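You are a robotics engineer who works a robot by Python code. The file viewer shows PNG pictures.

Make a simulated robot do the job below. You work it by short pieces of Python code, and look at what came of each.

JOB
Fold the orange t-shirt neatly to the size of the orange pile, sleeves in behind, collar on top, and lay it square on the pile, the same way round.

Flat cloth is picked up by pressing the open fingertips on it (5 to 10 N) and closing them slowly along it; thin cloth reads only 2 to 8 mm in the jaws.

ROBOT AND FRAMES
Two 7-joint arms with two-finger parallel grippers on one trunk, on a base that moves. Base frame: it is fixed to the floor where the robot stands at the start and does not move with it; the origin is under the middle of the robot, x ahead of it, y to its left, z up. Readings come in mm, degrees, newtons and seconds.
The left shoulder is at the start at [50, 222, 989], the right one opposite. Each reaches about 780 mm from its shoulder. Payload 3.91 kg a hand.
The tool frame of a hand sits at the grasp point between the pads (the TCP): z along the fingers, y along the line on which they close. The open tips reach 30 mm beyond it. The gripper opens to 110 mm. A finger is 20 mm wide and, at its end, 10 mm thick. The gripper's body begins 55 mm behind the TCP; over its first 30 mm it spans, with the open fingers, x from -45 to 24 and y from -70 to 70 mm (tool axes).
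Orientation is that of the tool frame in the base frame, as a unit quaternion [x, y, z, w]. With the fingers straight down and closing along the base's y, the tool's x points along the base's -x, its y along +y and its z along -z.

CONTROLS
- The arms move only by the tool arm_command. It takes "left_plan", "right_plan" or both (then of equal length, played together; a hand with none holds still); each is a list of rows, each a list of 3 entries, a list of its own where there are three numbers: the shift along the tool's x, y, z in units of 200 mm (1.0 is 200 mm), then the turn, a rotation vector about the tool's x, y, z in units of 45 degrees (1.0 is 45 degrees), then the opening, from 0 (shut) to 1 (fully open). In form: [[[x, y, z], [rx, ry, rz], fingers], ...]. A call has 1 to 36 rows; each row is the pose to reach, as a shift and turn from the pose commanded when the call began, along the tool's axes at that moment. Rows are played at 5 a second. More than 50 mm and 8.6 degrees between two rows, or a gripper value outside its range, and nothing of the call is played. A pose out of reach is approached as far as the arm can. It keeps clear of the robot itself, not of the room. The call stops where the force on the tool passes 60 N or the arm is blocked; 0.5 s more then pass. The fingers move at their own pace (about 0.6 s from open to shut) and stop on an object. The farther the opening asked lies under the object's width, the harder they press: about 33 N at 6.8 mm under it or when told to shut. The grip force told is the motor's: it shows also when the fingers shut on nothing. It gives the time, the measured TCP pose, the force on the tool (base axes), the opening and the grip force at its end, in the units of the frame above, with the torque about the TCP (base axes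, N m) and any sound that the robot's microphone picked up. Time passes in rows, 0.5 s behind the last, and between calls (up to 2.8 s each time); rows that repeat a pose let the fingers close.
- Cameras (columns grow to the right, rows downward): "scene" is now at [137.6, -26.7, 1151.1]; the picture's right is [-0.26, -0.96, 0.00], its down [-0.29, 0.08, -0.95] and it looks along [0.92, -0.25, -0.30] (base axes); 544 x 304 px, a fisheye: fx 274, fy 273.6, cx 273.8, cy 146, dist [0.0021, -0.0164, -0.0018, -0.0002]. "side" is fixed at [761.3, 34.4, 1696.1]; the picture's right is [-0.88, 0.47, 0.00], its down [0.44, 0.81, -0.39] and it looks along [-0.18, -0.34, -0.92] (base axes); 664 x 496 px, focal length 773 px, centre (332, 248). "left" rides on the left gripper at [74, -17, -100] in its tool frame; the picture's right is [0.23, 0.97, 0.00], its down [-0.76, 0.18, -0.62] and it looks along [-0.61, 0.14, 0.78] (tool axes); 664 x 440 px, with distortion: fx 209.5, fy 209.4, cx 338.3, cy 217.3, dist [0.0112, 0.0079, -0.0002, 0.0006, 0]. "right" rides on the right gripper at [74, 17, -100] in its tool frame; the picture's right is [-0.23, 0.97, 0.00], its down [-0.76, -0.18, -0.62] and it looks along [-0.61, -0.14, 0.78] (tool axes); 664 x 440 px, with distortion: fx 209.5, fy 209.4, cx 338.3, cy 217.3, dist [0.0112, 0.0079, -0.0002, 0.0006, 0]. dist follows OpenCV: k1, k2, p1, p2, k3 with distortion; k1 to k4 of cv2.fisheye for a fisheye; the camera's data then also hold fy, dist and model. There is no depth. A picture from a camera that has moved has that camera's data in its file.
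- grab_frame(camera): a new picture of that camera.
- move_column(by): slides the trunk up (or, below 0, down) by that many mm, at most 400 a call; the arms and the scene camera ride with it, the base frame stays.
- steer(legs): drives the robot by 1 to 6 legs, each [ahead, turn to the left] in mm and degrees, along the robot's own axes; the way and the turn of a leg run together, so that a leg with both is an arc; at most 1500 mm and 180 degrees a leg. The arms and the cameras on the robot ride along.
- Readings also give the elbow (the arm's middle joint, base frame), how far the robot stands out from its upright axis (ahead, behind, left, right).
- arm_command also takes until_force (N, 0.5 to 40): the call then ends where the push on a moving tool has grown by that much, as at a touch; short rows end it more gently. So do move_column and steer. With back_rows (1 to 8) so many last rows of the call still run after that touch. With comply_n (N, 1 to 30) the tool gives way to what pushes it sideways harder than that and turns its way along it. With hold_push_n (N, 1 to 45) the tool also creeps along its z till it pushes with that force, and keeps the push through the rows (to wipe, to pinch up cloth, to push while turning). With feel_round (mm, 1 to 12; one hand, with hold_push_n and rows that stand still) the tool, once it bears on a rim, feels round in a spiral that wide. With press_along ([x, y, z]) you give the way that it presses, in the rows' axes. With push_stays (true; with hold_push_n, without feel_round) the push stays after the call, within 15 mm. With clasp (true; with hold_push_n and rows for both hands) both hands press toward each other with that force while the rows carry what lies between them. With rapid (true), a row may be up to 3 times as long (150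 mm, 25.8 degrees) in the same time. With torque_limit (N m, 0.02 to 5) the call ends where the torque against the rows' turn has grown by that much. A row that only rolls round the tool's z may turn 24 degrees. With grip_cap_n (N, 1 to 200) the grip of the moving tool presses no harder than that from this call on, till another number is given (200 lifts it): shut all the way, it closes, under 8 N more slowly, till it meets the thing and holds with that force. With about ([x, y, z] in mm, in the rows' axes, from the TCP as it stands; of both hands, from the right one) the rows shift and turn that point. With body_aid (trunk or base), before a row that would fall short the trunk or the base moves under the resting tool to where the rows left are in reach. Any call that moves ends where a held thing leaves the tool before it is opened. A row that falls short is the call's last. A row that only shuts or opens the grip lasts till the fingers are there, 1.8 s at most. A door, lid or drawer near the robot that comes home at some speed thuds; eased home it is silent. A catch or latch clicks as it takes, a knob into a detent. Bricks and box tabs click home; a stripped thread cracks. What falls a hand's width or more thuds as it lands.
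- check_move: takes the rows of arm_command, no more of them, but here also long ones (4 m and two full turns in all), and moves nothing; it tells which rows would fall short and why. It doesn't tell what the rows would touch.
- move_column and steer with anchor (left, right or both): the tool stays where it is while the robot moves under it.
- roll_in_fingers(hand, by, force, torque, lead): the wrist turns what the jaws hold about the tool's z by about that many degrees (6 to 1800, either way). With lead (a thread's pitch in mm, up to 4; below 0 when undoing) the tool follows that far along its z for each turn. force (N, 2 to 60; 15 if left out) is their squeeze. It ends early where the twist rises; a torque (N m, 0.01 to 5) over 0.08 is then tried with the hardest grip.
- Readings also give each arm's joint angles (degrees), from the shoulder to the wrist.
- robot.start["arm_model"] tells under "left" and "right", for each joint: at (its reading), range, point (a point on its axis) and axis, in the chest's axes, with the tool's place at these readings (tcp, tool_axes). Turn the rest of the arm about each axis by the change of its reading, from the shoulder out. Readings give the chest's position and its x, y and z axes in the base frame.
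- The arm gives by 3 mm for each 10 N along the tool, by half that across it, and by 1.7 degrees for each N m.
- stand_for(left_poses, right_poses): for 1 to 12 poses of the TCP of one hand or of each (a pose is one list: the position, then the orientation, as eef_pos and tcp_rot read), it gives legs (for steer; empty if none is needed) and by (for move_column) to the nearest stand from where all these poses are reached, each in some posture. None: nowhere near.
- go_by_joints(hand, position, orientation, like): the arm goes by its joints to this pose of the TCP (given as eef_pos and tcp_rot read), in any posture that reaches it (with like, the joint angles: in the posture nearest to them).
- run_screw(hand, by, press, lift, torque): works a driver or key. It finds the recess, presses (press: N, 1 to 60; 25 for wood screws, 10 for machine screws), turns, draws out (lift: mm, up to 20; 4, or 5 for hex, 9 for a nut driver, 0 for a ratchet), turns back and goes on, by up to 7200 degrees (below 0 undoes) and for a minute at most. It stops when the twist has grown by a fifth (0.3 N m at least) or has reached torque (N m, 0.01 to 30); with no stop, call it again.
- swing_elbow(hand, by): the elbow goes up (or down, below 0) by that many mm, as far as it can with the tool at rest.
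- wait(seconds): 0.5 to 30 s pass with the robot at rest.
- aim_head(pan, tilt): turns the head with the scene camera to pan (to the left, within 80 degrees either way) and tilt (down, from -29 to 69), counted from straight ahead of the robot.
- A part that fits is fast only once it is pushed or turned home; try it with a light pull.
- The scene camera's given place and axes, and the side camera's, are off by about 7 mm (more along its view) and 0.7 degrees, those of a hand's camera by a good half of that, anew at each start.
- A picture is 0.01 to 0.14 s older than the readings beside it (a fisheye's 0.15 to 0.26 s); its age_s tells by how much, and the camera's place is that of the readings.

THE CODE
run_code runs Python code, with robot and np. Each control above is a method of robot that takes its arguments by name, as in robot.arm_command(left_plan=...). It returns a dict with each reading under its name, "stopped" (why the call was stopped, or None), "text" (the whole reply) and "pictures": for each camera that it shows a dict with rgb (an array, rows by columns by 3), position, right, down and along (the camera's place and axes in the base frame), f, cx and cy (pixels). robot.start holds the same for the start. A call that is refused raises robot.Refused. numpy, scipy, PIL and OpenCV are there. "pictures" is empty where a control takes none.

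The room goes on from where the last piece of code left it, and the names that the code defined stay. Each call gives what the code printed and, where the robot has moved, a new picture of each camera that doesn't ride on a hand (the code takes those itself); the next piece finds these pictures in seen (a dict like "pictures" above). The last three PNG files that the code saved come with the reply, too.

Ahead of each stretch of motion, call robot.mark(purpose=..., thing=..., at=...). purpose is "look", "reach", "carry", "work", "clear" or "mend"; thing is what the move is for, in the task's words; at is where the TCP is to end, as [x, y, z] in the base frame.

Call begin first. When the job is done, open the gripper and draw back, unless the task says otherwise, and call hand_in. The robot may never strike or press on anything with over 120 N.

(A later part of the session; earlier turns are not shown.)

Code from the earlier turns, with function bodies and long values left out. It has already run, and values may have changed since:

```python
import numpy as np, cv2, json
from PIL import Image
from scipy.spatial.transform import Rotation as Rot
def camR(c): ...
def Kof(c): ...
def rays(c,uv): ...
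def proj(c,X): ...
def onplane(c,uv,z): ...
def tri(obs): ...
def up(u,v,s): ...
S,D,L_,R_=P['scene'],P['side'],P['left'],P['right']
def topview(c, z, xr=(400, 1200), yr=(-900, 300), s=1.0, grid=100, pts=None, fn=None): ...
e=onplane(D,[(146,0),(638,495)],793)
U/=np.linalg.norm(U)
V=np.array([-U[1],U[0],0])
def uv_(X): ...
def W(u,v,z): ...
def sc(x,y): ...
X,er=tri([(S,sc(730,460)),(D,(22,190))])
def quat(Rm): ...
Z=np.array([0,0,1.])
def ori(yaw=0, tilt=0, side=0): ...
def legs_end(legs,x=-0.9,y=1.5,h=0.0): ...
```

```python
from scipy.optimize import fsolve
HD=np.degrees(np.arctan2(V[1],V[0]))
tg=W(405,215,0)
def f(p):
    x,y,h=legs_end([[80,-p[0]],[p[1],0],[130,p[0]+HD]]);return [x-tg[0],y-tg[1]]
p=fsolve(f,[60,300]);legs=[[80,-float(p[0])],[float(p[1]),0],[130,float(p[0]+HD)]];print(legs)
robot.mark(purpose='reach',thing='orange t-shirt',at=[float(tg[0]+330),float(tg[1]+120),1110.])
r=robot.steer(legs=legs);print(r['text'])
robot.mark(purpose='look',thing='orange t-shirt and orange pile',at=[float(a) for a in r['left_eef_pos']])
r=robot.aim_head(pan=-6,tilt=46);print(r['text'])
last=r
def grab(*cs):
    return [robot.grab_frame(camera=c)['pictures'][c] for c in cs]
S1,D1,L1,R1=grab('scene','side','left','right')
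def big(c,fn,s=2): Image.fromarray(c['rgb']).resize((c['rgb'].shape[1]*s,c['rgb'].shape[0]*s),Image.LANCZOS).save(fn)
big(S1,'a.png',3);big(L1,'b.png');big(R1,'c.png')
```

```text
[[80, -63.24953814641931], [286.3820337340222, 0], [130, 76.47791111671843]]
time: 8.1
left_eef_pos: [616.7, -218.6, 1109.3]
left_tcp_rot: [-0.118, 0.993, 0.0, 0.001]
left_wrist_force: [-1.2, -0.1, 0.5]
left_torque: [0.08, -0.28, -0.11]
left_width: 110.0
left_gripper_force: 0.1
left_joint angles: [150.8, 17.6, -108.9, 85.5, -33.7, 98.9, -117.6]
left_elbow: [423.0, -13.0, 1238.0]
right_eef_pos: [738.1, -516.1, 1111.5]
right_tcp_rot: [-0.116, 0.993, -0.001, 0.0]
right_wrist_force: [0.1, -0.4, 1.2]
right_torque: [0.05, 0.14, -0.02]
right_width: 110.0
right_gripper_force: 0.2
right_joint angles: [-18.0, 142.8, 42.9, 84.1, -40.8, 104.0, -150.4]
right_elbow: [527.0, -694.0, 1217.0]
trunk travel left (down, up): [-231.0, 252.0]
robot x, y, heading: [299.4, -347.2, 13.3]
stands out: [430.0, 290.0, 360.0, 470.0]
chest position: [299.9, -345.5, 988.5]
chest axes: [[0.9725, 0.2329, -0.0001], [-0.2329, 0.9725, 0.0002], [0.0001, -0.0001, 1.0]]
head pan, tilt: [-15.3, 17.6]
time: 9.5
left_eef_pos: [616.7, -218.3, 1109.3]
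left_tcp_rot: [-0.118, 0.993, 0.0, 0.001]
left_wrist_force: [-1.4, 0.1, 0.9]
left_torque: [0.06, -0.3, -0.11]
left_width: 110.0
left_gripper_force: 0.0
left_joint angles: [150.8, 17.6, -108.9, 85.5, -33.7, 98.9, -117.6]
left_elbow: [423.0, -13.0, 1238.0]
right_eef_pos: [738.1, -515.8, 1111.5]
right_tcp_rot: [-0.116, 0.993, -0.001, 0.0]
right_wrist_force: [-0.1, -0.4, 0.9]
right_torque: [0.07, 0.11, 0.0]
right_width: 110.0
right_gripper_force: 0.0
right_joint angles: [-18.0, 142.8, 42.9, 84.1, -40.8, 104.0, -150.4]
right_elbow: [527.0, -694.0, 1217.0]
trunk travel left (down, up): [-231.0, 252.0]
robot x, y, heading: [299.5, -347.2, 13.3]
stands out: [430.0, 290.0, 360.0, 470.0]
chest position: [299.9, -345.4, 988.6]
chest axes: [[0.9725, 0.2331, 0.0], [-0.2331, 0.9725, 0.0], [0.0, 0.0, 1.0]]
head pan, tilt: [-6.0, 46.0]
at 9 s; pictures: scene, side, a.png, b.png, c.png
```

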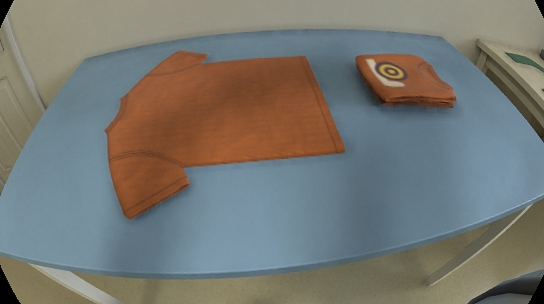

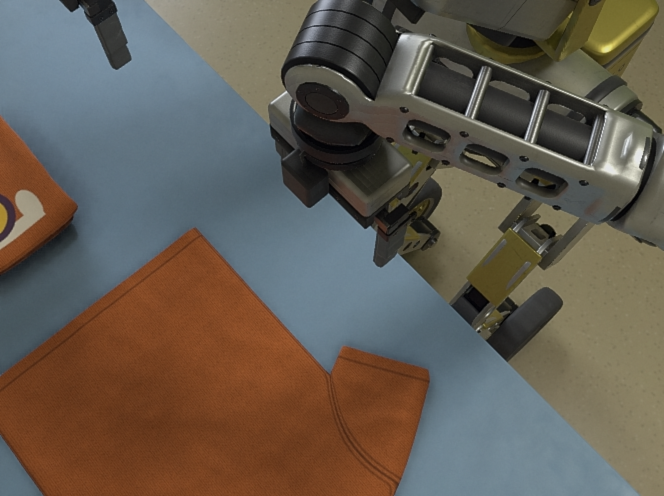

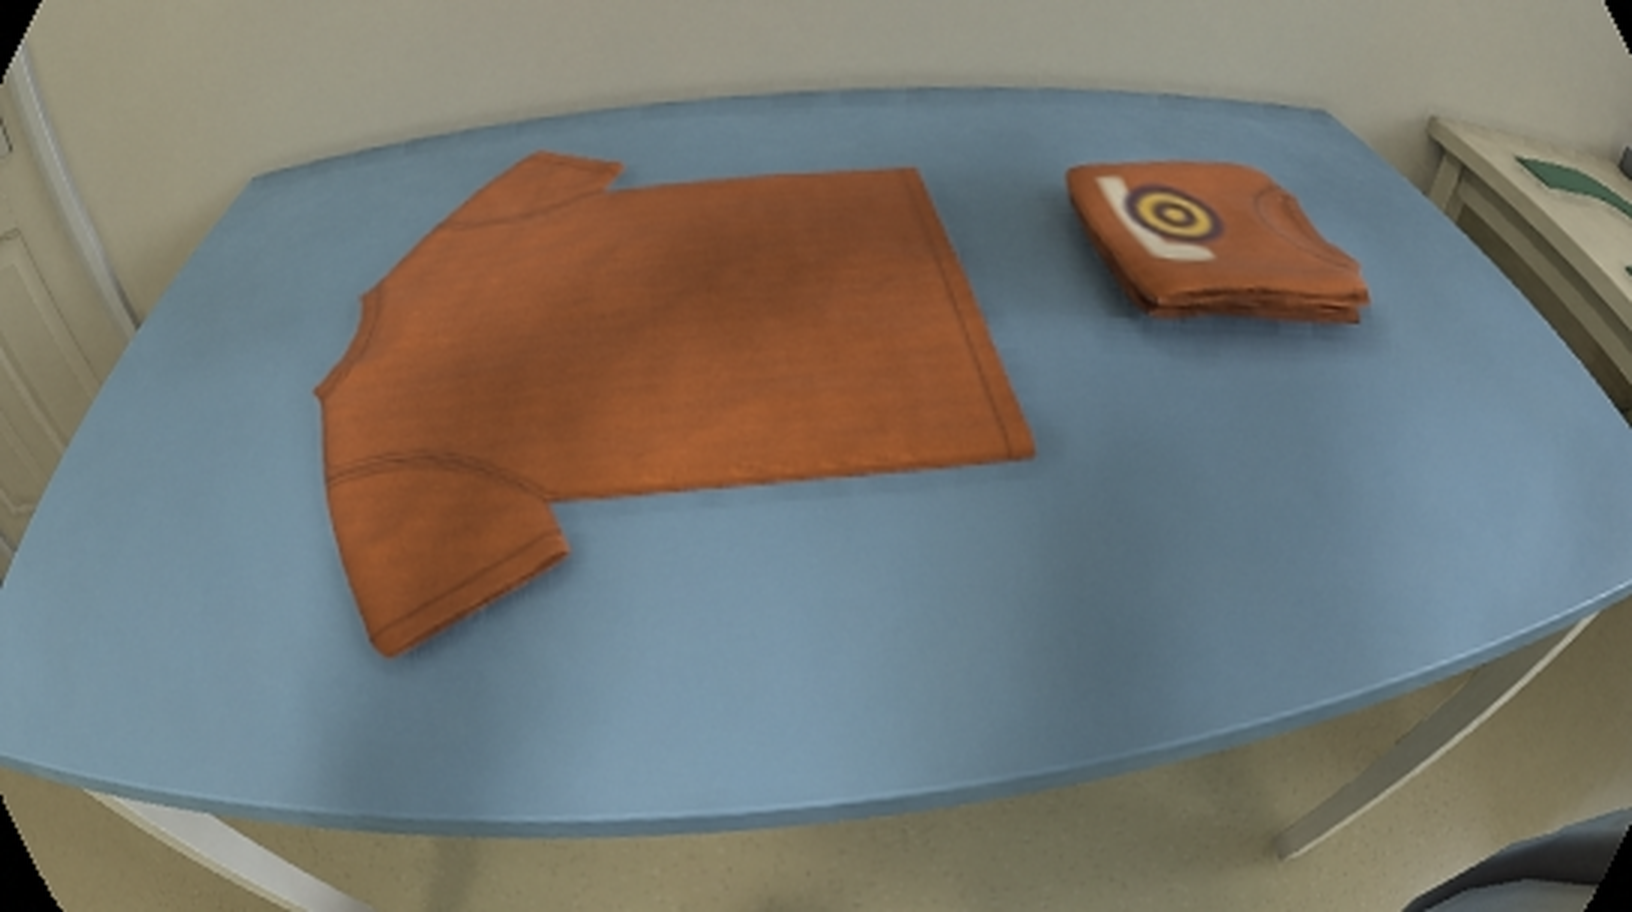

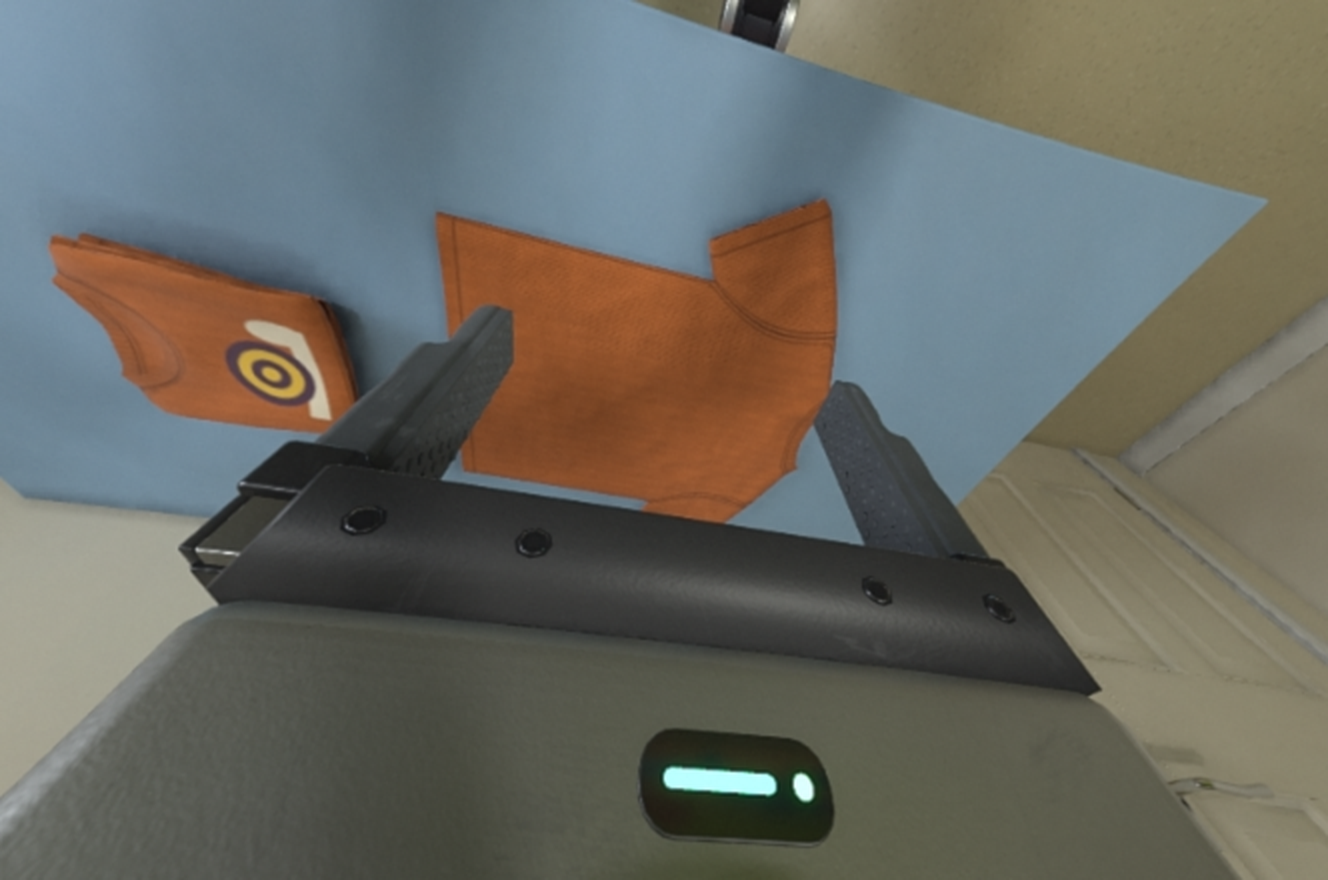

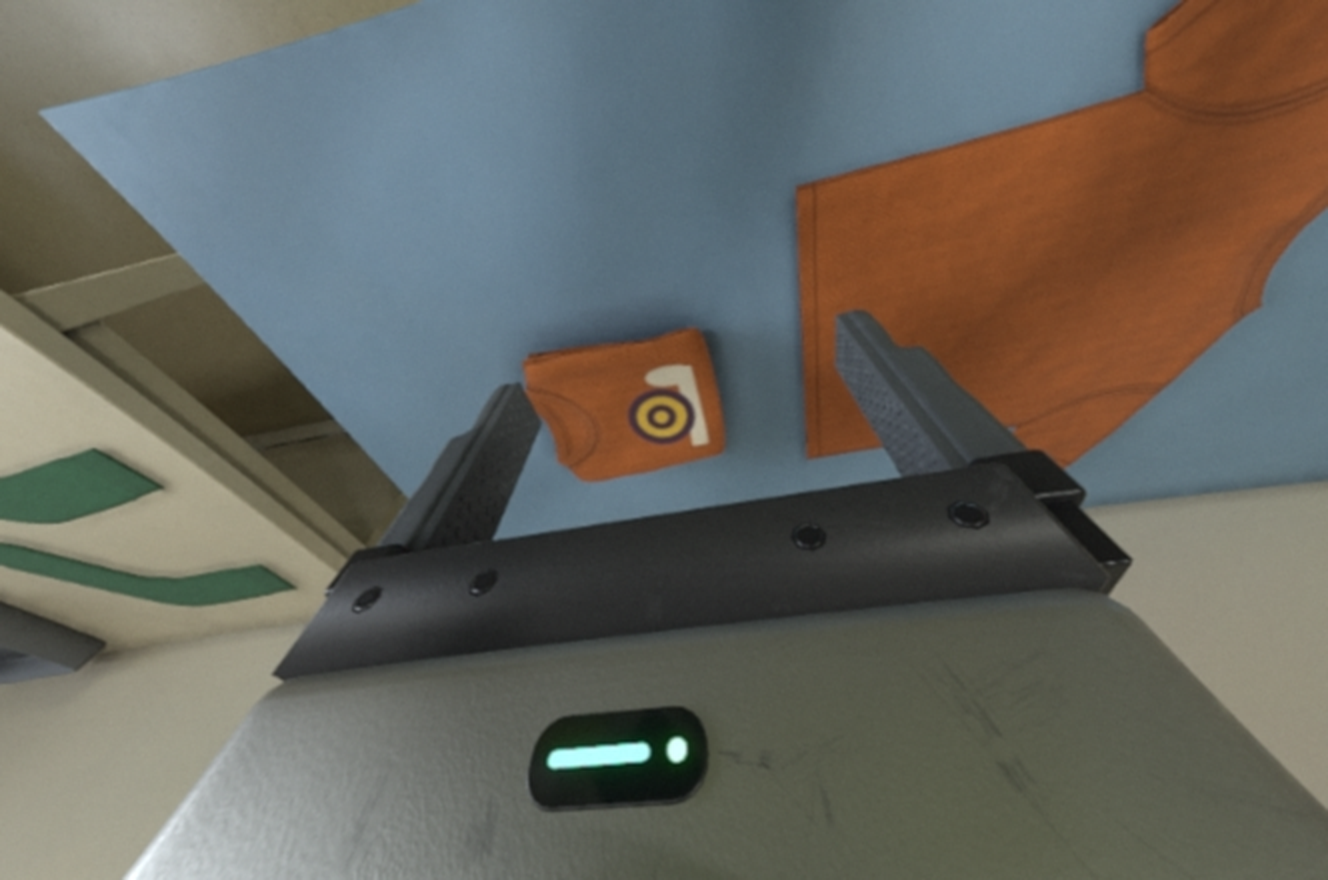

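```python
def tv(c,z,ur=(50,950),vr=(450,1080),s=1.5,grid=50,pts=None,fn=None,rect=None):
    H=int((vr[1]-vr[0])*s);Wd=int((ur[1]-ur[0])*s)
    vs=vr[1]-(np.arange(H)+.5)/s;us=ur[0]+(np.arange(Wd)+.5)/s
    Vv,Uu=np.meshgrid(vs,us,indexing='ij')
    X=Uu.reshape(-1,1)*U+Vv.reshape(-1,1)*V+np.array([0,0,z])
    uv=proj(c,X).astype(np.float32)
    im=cv2.remap(np.ascontiguousarray(c['rgb']),uv[:,0].reshape(H,Wd),uv[:,1].reshape(H,Wd),cv2.INTER_CUBIC)
    px=lambda u,v:(int(round((u-ur[0])*s)),int(round((vr[1]-v)*s)))
    if grid:
        ov=im.copy()
        for v in range(int(np.ceil(vr[0]/grid)*grid),int(vr[1]),grid): cv2.line(ov,px(ur[0],v),px(ur[1],v),(255,255,255),1)
        for u in range(int(np.ceil(ur[0]/grid)*grid),int(ur[1]),grid): cv2.line(ov,px(u,vr[0]),px(u,vr[1]),(255,255,255),1)
        im=cv2.addWeighted(im,.78,ov,.22,0)
        for v in range(int(np.ceil(vr[0]/grid)*grid),int(vr[1]),grid): cv2.putText(im,str(v),(2,px(0,v)[1]-2),0,.42,(255,255,0),1)
        for u in range(int(np.ceil(ur[0]/grid)*grid),int(ur[1]),grid): cv2.putText(im,str(u),(px(u,0)[0]+2,12),0,.42,(255,255,0),1)
    if pts is not None:
        for p in pts: cv2.circle(im,px(p[0],p[1]),3,(0,255,0),-1)
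    if rect is not None: cv2.polylines(im,[np.array([px(*p[:2]) for p in rect])],True,(0,255,0),1)
    if fn: Image.fromarray(im).save(fn)
    return im
cams={'S':(S,'s'),'D':(D,'d'),'L':(L_,'l'),'R':(R_,'r'),'S1':(S1,'s'),'L1':(L1,'l'),'R1':(R1,'r')}
obs={
'hemN':{'S':up(1042,580,3),'D':(196,228),'L':up(259,437,2),'R':up(636,486,2),'S1':up(1035,456,3),'L1':up(437,212,2),'R1':up(797,186,2)},
'hemF':{'S':up(865,478,3),'S1':up(916,168,3),'L1':up(463,471,2),'R1':up(807,458,2)},
'cuffInN':{'S':up(835,679,3),'D':(343,346),'R':up(794,404,2),'S1':up(570,550,3),'L1':up(710,240,2),'R1':up(1146,33,2)},
'cuffOutN':{'S':up(762,759,3),'D':(429,370),'L':up(510,376,2),'S1':up(388,658,3),'L1':up(828,199,2)},
'pitN':{'S':up(803,664,3),'D':(331,373),'R':up(811,421,2),'S1':up(549,501,3),'L1':up(714,280,2),'R1':up(1144,91,2)},
'neckN':{'S':up(537,655,3),'L':up(618,497,2),'S1':up(314,392,3)},
'neckF':{'S':up(519,597,3),'S1':up(362,296,3),'L1':up(797,469,2),'R1':up(1262,306,2)},
'cuffOutF':{'S':up(579,501,3),'S1':up(540,151,3)},
'cuffInF':{'S':up(661,502,3),'S1':up(625,163,3)},
'pitF':{'S':up(662,520,3),'S1':up(607,191,3),'L1':up(648,499,2)},
'tabNL':{'L':up(845,306,2),'L1':up(1267,201,2)},
'tabNR':{'S':up(1427,509,3),'R':up(260,529,2),'R1':up(40,110,2)},
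'tabFL':{'S':up(287,533,3),'R':up(1176,551,2),'S1':up(252,179,3)},
'tabFR':{'S':up(1075,391,3),'L':up(114,638,2),'S1':up(1325,110,3),'L1':up(24,497,2)},
'p_eye':{'S':sc(560,402),'S1':up(1174,213,3),'L1':up(271,373,2),'R1':up(661,416,2)},
'p_prC':{'D':(46,213),'L1':up(302,333,2),'R1':up(691,366,2),'S1':up(1154,256,3)},
'p_tail':{'L1':up(330,420,2),'R1':up(709,444,2),'S1':up(1097,177,3)},
'p_NR':{'S1':up(1370,298,3),'L1':up(51,237,2),'R1':up(524,362,2)},
'p_neckF':{'S1':up(1291,196,3),'L1':up(122,375,2),'R1':up(559,461,2)},
}
from scipy.optimize import least_squares
def corr(c,p):
    c=dict(c);Rm=camR(c)
    c['position']=c['position']+p[:3]@Rm
    R2=Rot.from_rotvec(np.radians(p[3:6])).as_matrix()@Rm
    c['right'],c['down'],c['along']=R2;return c
names=list(obs);X0=np.array([tri([(cams[k][0],uv) for k,uv in obs[n].items()])[0] for n in names])
mi={'s':0,'d':1,'l':2,'r':3}
def res(x):
    cp=x[:24].reshape(4,6);zt=x[24];X=x[25:].reshape(-1,3);out=[]
    cc={k:corr(c,cp[mi[m]]) for k,(c,m) in cams.items()}
    for n,Xi in zip(names,X):
        for k,uv in obs[n].items(): out+=list((proj(cc[k],Xi)[0]-uv)/(0.7 if k!='D' else 1.2))
        if n.startswith('tab'): out.append((Xi[2]-zt)/.5)
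        elif not n.startswith('p_'): out.append((Xi[2]-zt-3)/1.5)
    for i,s_ in enumerate([1,1,.55,.55]): out+=list(cp[i,:3]/(5*s_))+list(cp[i,3:]/(.45*s_))
    return np.array(out)
sol=least_squares(res,np.r_[np.zeros(24),792,X0.ravel()],loss='soft_l1')
CP=sol.x[:24].reshape(4,6);print(np.round(CP,2),'table',sol.x[24],np.sqrt(np.mean(sol.fun**2)))
PT=dict(zip(names,uv_(sol.x[25:].reshape(-1,3))))
for n in names: print(n,PT[n])
def cal(c,m): return corr(c,CP[mi[m]])
ZT=sol.x[24]
tv(cal(S1,'s'),ZT+3,fn='a.png')
zp=PT['p_eye'][2]
Image.fromarray(np.hstack([tv(cal(c,m),zp-4,ur=(620,900),vr=(670,930),s=2.2,grid=20) for c,m in ((L1,'l'),(R1,'r'),(S1,'s'))])).save('b.png')
Image.fromarray(np.vstack([cv2.resize(S1['rgb'][45:115,345:470],None,fx=10,fy=10,interpolation=cv2.INTER_CUBIC),cv2.resize(L1['rgb'][105:225,15:193],(1250,843),interpolation=cv2.INTER_CUBIC)])).save('c.png')
```

```text
[[ 5.41  6.26 -9.05  0.33 -0.25 -1.  ]
 [ 0.54  1.11 -5.23  0.09 -0.07 -0.29]
 [-1.93  0.74  2.23 -0.01 -0.17  0.08]
 [ 1.12 -0.35 -3.69 -0.19  0.02  0.17]] table 779.9777375048649 0.5729908061507246
hemN [563.1 608.  783.2]
hemF [565.5 938.2 783.2]
cuffInN [316.7 573.  783. ]
cuffOutN [225.2 515.4 782.9]
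pitN [302.9 607.2 782.9]
neckN [114.5 720.4 783. ]
neckF [116.9 827.6 783.8]
cuffOutF [ 229.3 1041.6  783. ]
cuffInF [317.  989.2 783.2]
pitF [304.7 939.2 782.8]
tabNL [-146.8  436.8  779.9]
tabNR [1144.3  433.2  779.9]
tabFL [-148.5 1126.8  780. ]
tabFR [1143.6 1127.5  780. ]
p_eye [735.5 803.5 814.5]
p_prC [687.9 742.9 818.1]
p_tail [688.9 851.9 819.5]
p_NR [865.8 705.3 806.2]
p_neckF [883.  845.2 810.8]
at 9 s; pictures: a.png, b.png, c.png
```

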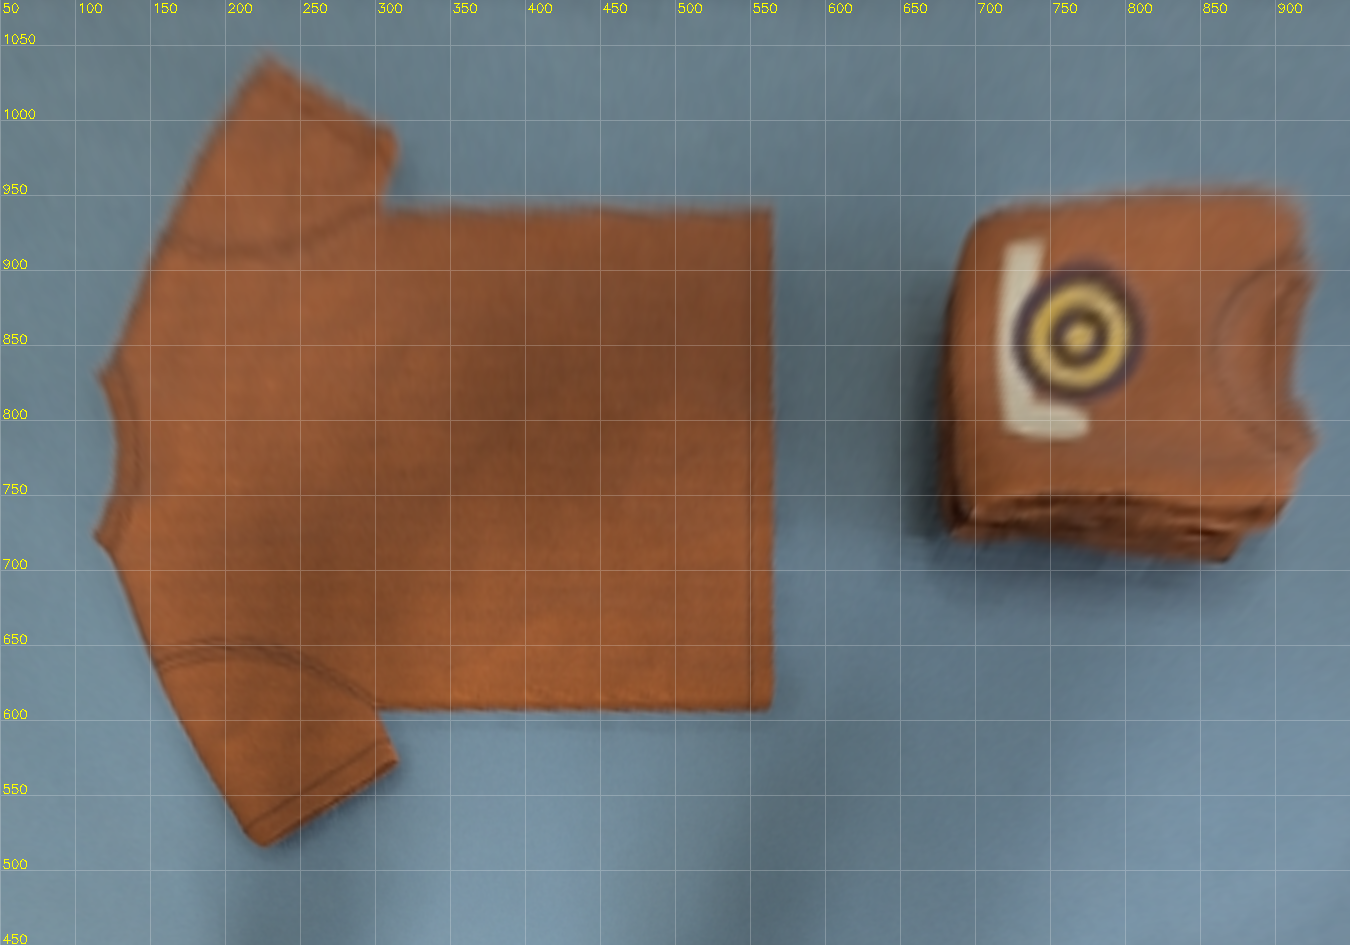

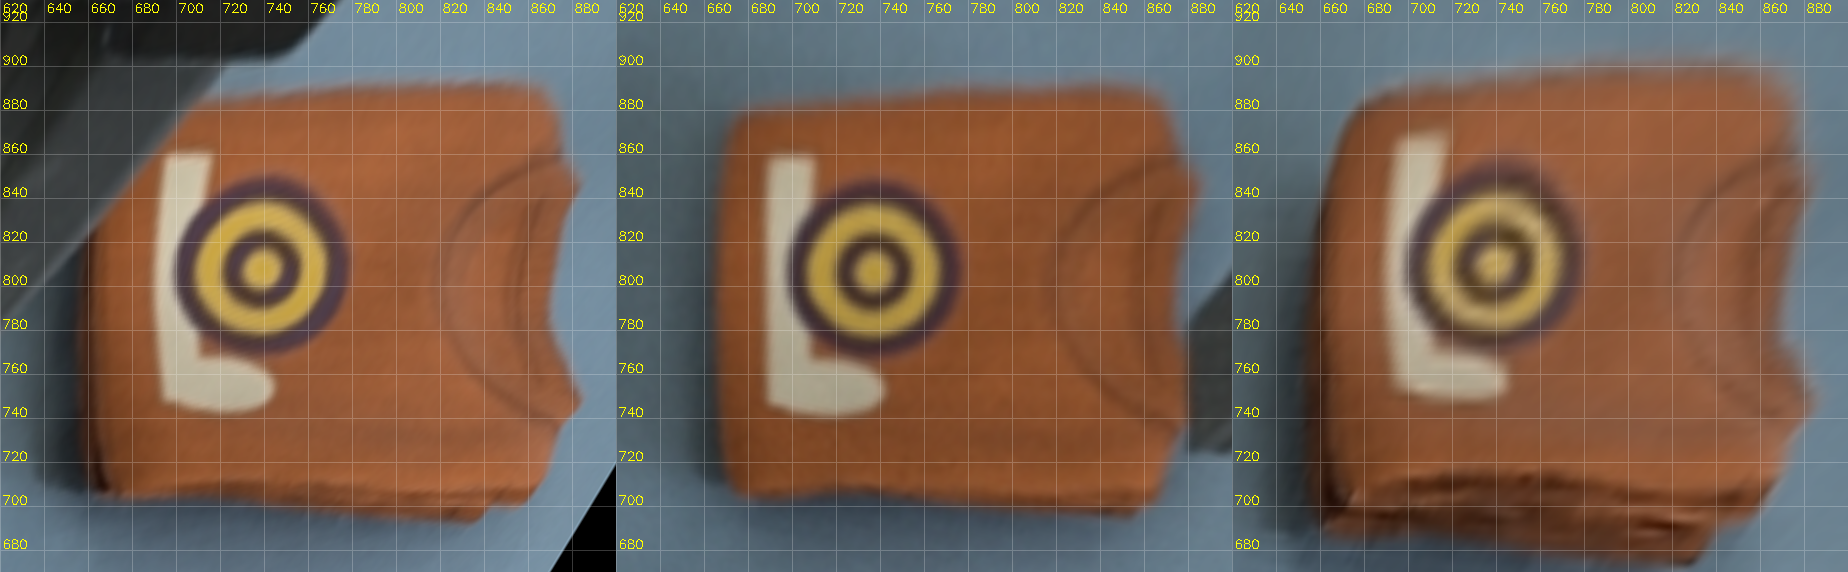

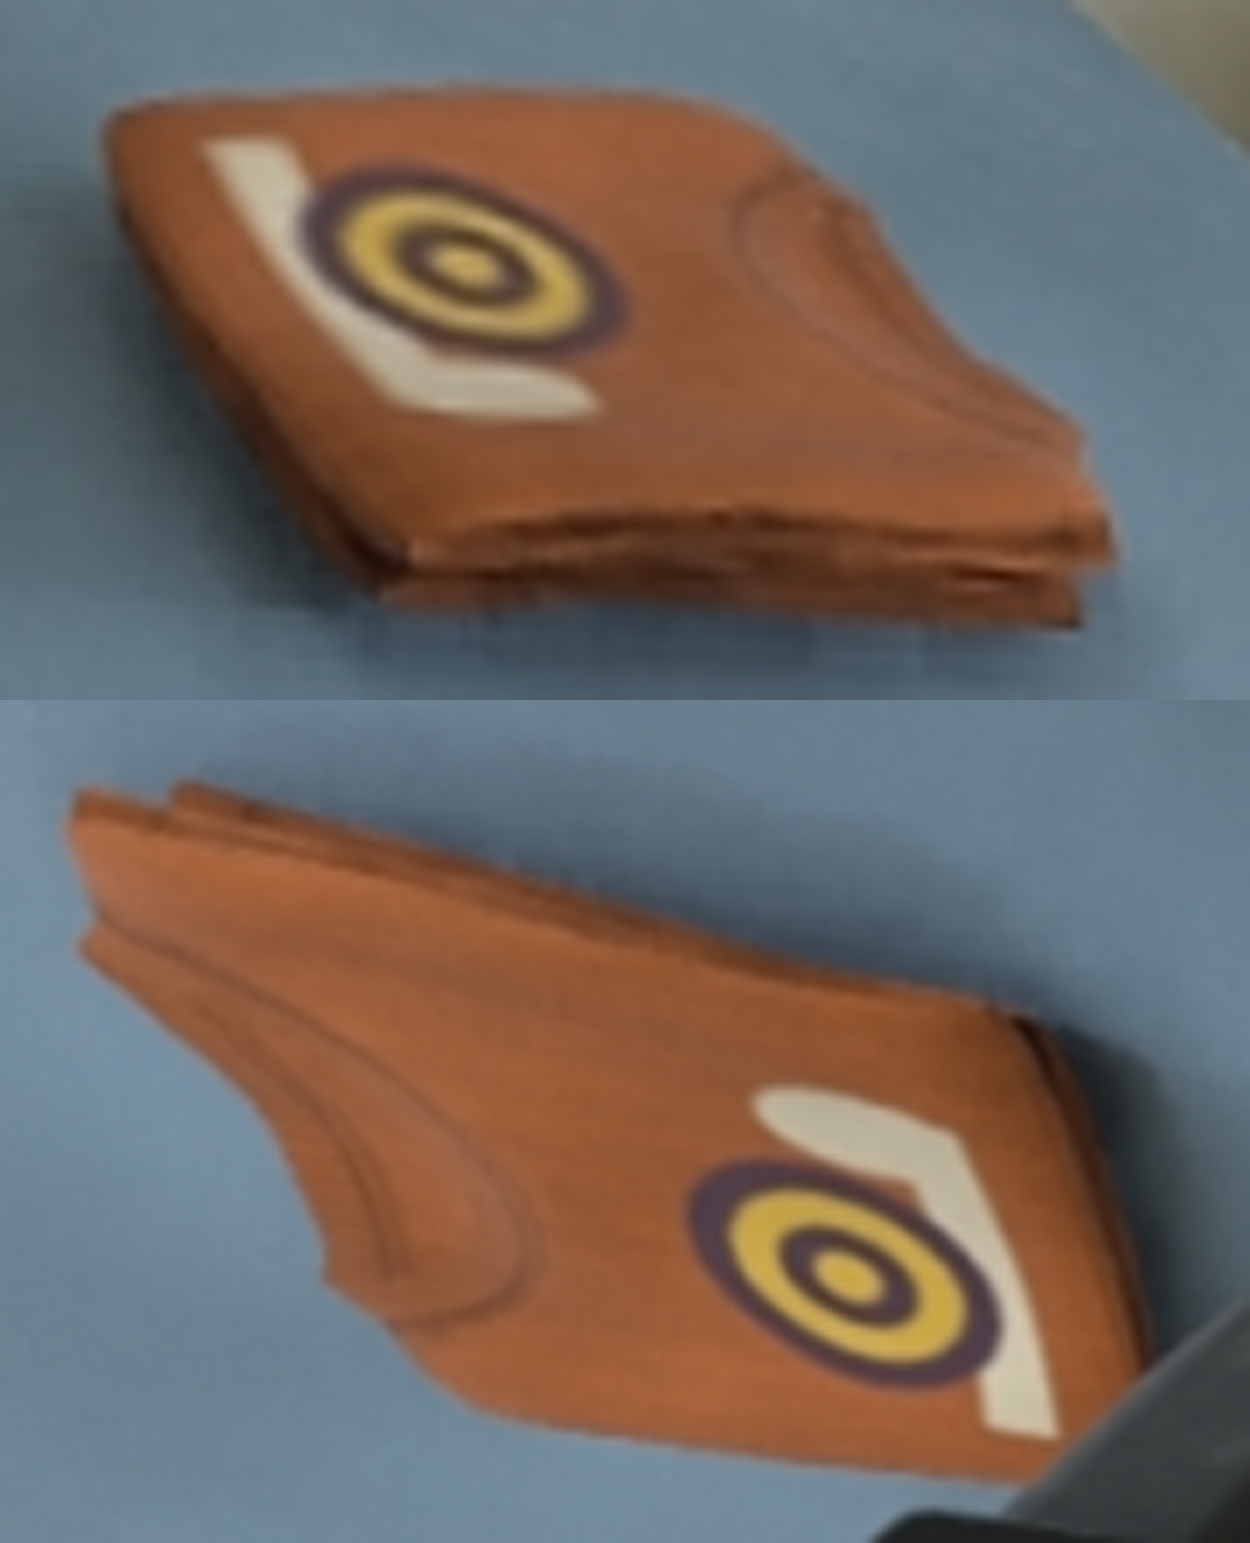

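```python
Dc=cal(D1,'d')
im=cv2.resize(D1['rgb'][0:380,330:664],None,fx=3,fy=3,interpolation=cv2.INTER_CUBIC)
def pp(u,v,z):
    q=proj(Dc,W(u,v,z))[0];return (int((q[0]-330+.5)*3),int((q[1]+.5)*3))
ru,rv,_=uv_([299.5,-347.2,0])[0];print(ru,rv)
for uu,col in ((ru,(0,255,0)),(ru-110,(255,0,0))):
    for dv in (0,100,200):
        for z in (500,600,700,780,900):
            cv2.circle(im,pp(uu,rv+dv,z),3,col,-1);cv2.putText(im,f'{dv},{z}',pp(uu,rv+dv,z),0,.45,col,1)
Image.fromarray(im).save('a.png')
AM=robot.start['arm_model']
def fk(hand,q):
    m=AM[hand];Rm=np.eye(3);t=np.zeros(3);pts=[]
    for i in range(7):
        p=np.array(m['point'][i]);pts.append(Rm@p+t)
        Ri=Rot.from_rotvec(np.array(m['axis'][i])*np.radians(q[i]-m['at'][i])).as_matrix()
        t=Rm@(p-Ri@p)+t;Rm=Rm@Ri
    return Rm@np.array(m['tcp'])+t,Rm@np.array(m['tool_axes']).T,np.array(pts)
for h in ('left','right'):
    print(fk(h,last[h+'_joint angles'])[:2])
    m=AM[h];q=list(m['at']);q[3]=2;p=fk(h,q)[2];print('max',np.linalg.norm(p[5]-p[1]));q[3]=144;p=fk(h,q)[2];print('min',np.linalg.norm(p[5]-p[1]))
```

```text
406.5 212.1
(array([337.6001502 ,  49.35393266, 121.03754412]), array([[-9.99998737e-01, -2.11777646e-04,  1.99258225e-03],
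       [-2.13841801e-04,  9.99999520e-01, -1.28715944e-03],
       [-1.99265885e-03, -1.28688362e-03, -9.99997811e-01]]))
max 586.1986854066847
min 219.1707486795019
(array([ 386.58777663, -267.48933816,  123.17786437]), array([[-0.99999924,  0.00302146,  0.00167277],
       [ 0.00301773,  0.9999989 , -0.00270663],
       [-0.00167454, -0.00270286, -0.99999702]]))
max 586.2306043222306
min 219.16240598942468
at 9 s; pictures: a.png
```

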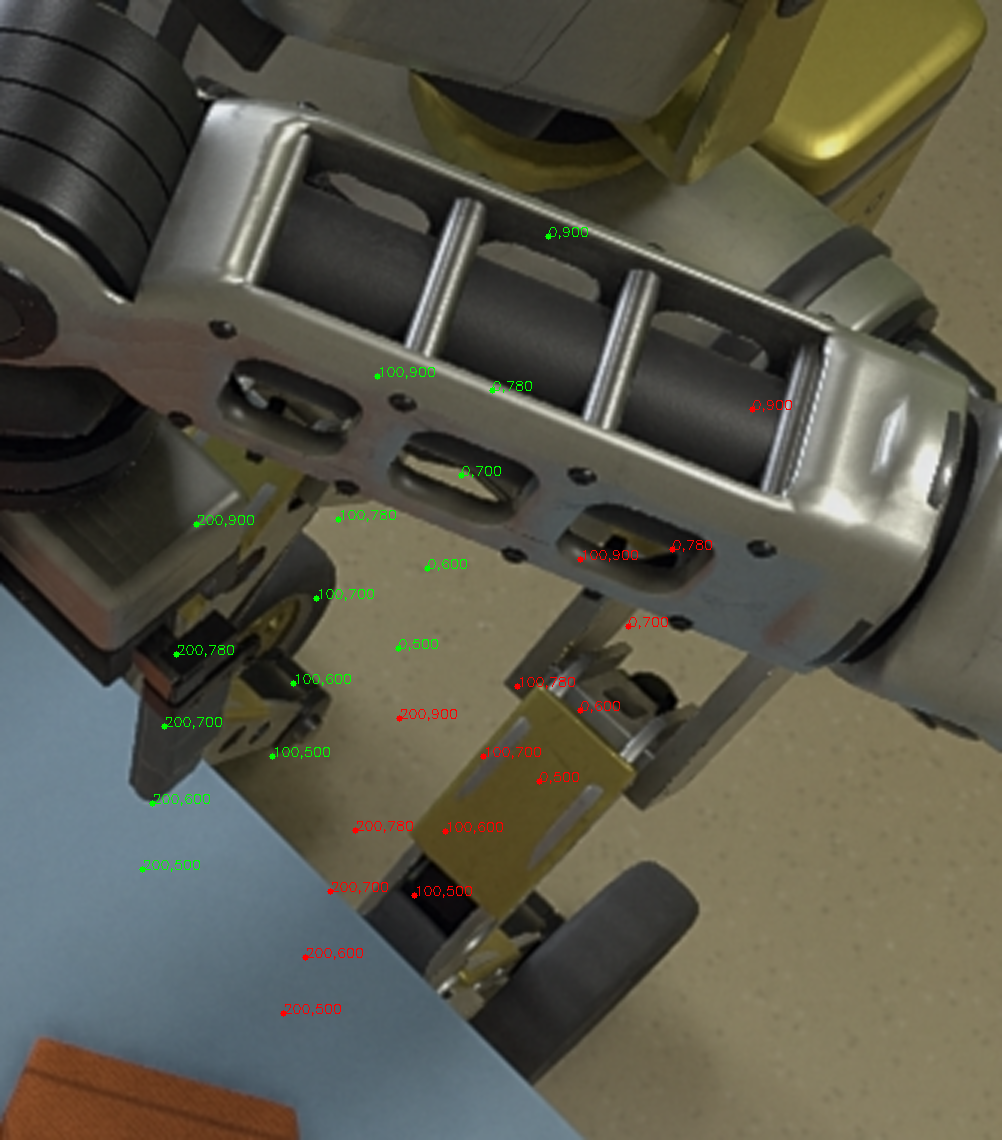

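```python
from scipy.interpolate import PchipInterpolator, CubicSpline
from scipy.spatial.transform import Slerp, RotationSpline
TIP=30.
def pose(h,r=None):
    r=r or last
    return np.array(r[h+'_eef_pos'],float),Rot.from_quat(r[h+'_tcp_rot']).as_matrix()
def tip(h,r=None):
    p,Rm=pose(h,r);return uv_(p+Rm[:,2]*TIP)[0]
OPEN={'left':110.,'right':110.}
def wp(u,v,z,Rm,o):   # fingertip position in table axes
    return (W(u,v,z)-Rm[:,2]*TIP,Rm,o)
def torows(h,seq,start=None):
    p0,R0=start or pose(h)
    return [[[float(a) for a in R0.T@(p-p0)/200],[float(a) for a in Rot.from_matrix(R0.T@Rm).as_rotvec()/np.radians(45)],float(np.clip(o/110,0,1))] for p,Rm,o in seq]
def interp(h,wps,ts,n,ease=True):
    p0,R0=pose(h);allw=[(p0,R0,OPEN[h])]+list(wps);ts=np.r_[0,ts]
    s=np.arange(1,n+1)/n
    if ease: s=.45*s+.55*(3*s**2-2*s**3)
    t=np.clip(s*ts[-1],0,ts[-1])
    tp=PchipInterpolator(ts,np.array([uv_f(w[0]+w[1][:,2]*TIP) for w in allw]))(t)
    Rs=Slerp(ts,Rot.from_matrix([w[1] for w in allw]))(t).as_matrix()
    os_=np.interp(t,ts,[w[2] for w in allw])
    return [wp(*tp[i],Rs[i],os_[i]) for i in range(n)]
def uv_f(X): return np.array([X@U,X@V,X[2]])
def maxstep(h,seq):
    a=[pose(h)]+[(p,Rm) for p,Rm,o in seq]
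    return max(np.linalg.norm(a[i+1][0]-a[i][0]) for i in range(len(seq))),max(np.degrees(Rot.from_matrix(a[i][1].T@a[i+1][1]).magnitude()) for i in range(len(seq)))
def show(r):
    print('t',r['time'],'stopped',r['stopped'])
    for h in ('left','right'):
        print(h,'tip',tip(h,r),'F',r[h+'_wrist_force'],'w',r[h+'_width'],'g',r[h+'_gripper_force'],'q',r[h+'_joint angles'],'elbow',uv_(r[h+'_elbow'])[0])
    known=set(robot.start.keys())
    for k in r:
        if k not in known: print(k,r[k])
def run(seqs,check=False,**kw):
    global last
    args={h+'_plan':torows(h,s) for h,s in seqs.items()}
    if check:
        for h,s in seqs.items(): print(h,len(s),np.round(maxstep(h,s),1))
        print(robot.check_move(**args)['text']);return
    r=robot.arm_command(**args,**kw);last=r
    for h,s in seqs.items(): OPEN[h]=s[-1][2]
    show(r);return r
def mark(purpose,thing,w): robot.mark(purpose=purpose,thing=thing,at=[float(a) for a in w[0]])
R0=ori()
wl=[wp(240,545,900,R0,50),wp(231,543,800,R0,38)]
wr=[wp(545,616,900,R0,50),wp(532,619,800,R0,38)]
sq={'left':interp('left',wl,[2,3],12),'right':interp('right',wr,[2,3],12)}
run(sq,check=True)
```

```text
left 12 [32.8  0.1]
right 12 [34.1  0. ]
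every row is in reach
at 9 s; pictures: scene, side
```

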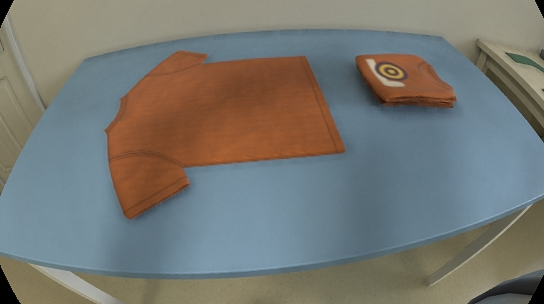

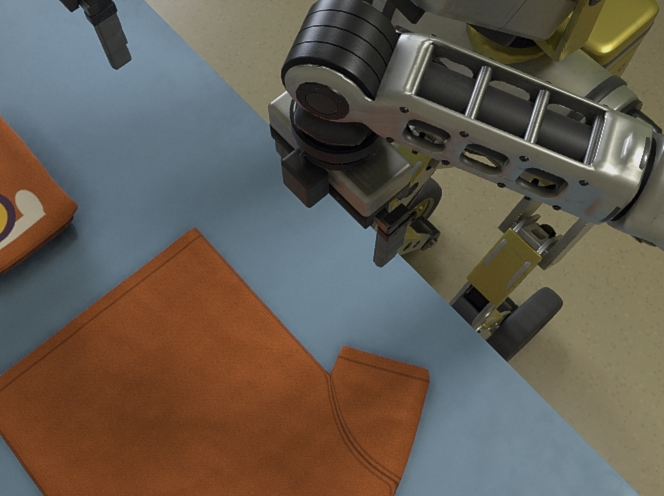

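```python
wl[-1]=wp(231,543,805,R0,38);wr[-1]=wp(532,619,805,R0,38)
sq={'left':interp('left',wl,[2,3],12),'right':interp('right',wr,[2,3],12)}
mark('reach','near sleeve and near hem corner of the orange t-shirt',wl[-1])
run(sq)
def look():
    global Sx,Dx,Lx,Rx
    Sx,Dx,Lx,Rx=[cal(c,m) for c,m in zip(grab('scene','side','left','right'),'sdlr')]
look()
big(Lx,'a.png');big(Rx,'b.png')
Image.fromarray(np.hstack([tv(Lx,783,ur=(160,340),vr=(480,640),s=4,grid=20),tv(Rx,783,ur=(440,620),vr=(540,700),s=4,grid=20)])).save('c.png')
```

```text
t 12.2 stopped None
left tip [231.1 542.4 804.2] F [0.8, -0.9, -1.3] w 38.0 g 0.1 q [130.0, 45.3, -126.9, 129.1, -71.5, 69.3, -109.1] elbow [ -18.3  437.8 1121. ]
right tip [532.2 619.1 804.8] F [-0.6, -0.7, 1.0] w 38.0 g 0.0 q [-59.0, 146.5, 59.2, 109.7, -68.8, 70.8, -114.3] elbow [ 775.8  490.5 1113. ]
left joints allow a turn about the tool's z of [60.0, -290.0]
right joints allow a turn about the tool's z of [280.0, -60.0]
at 12 s; pictures: scene, side, a.png, b.png, c.png
```

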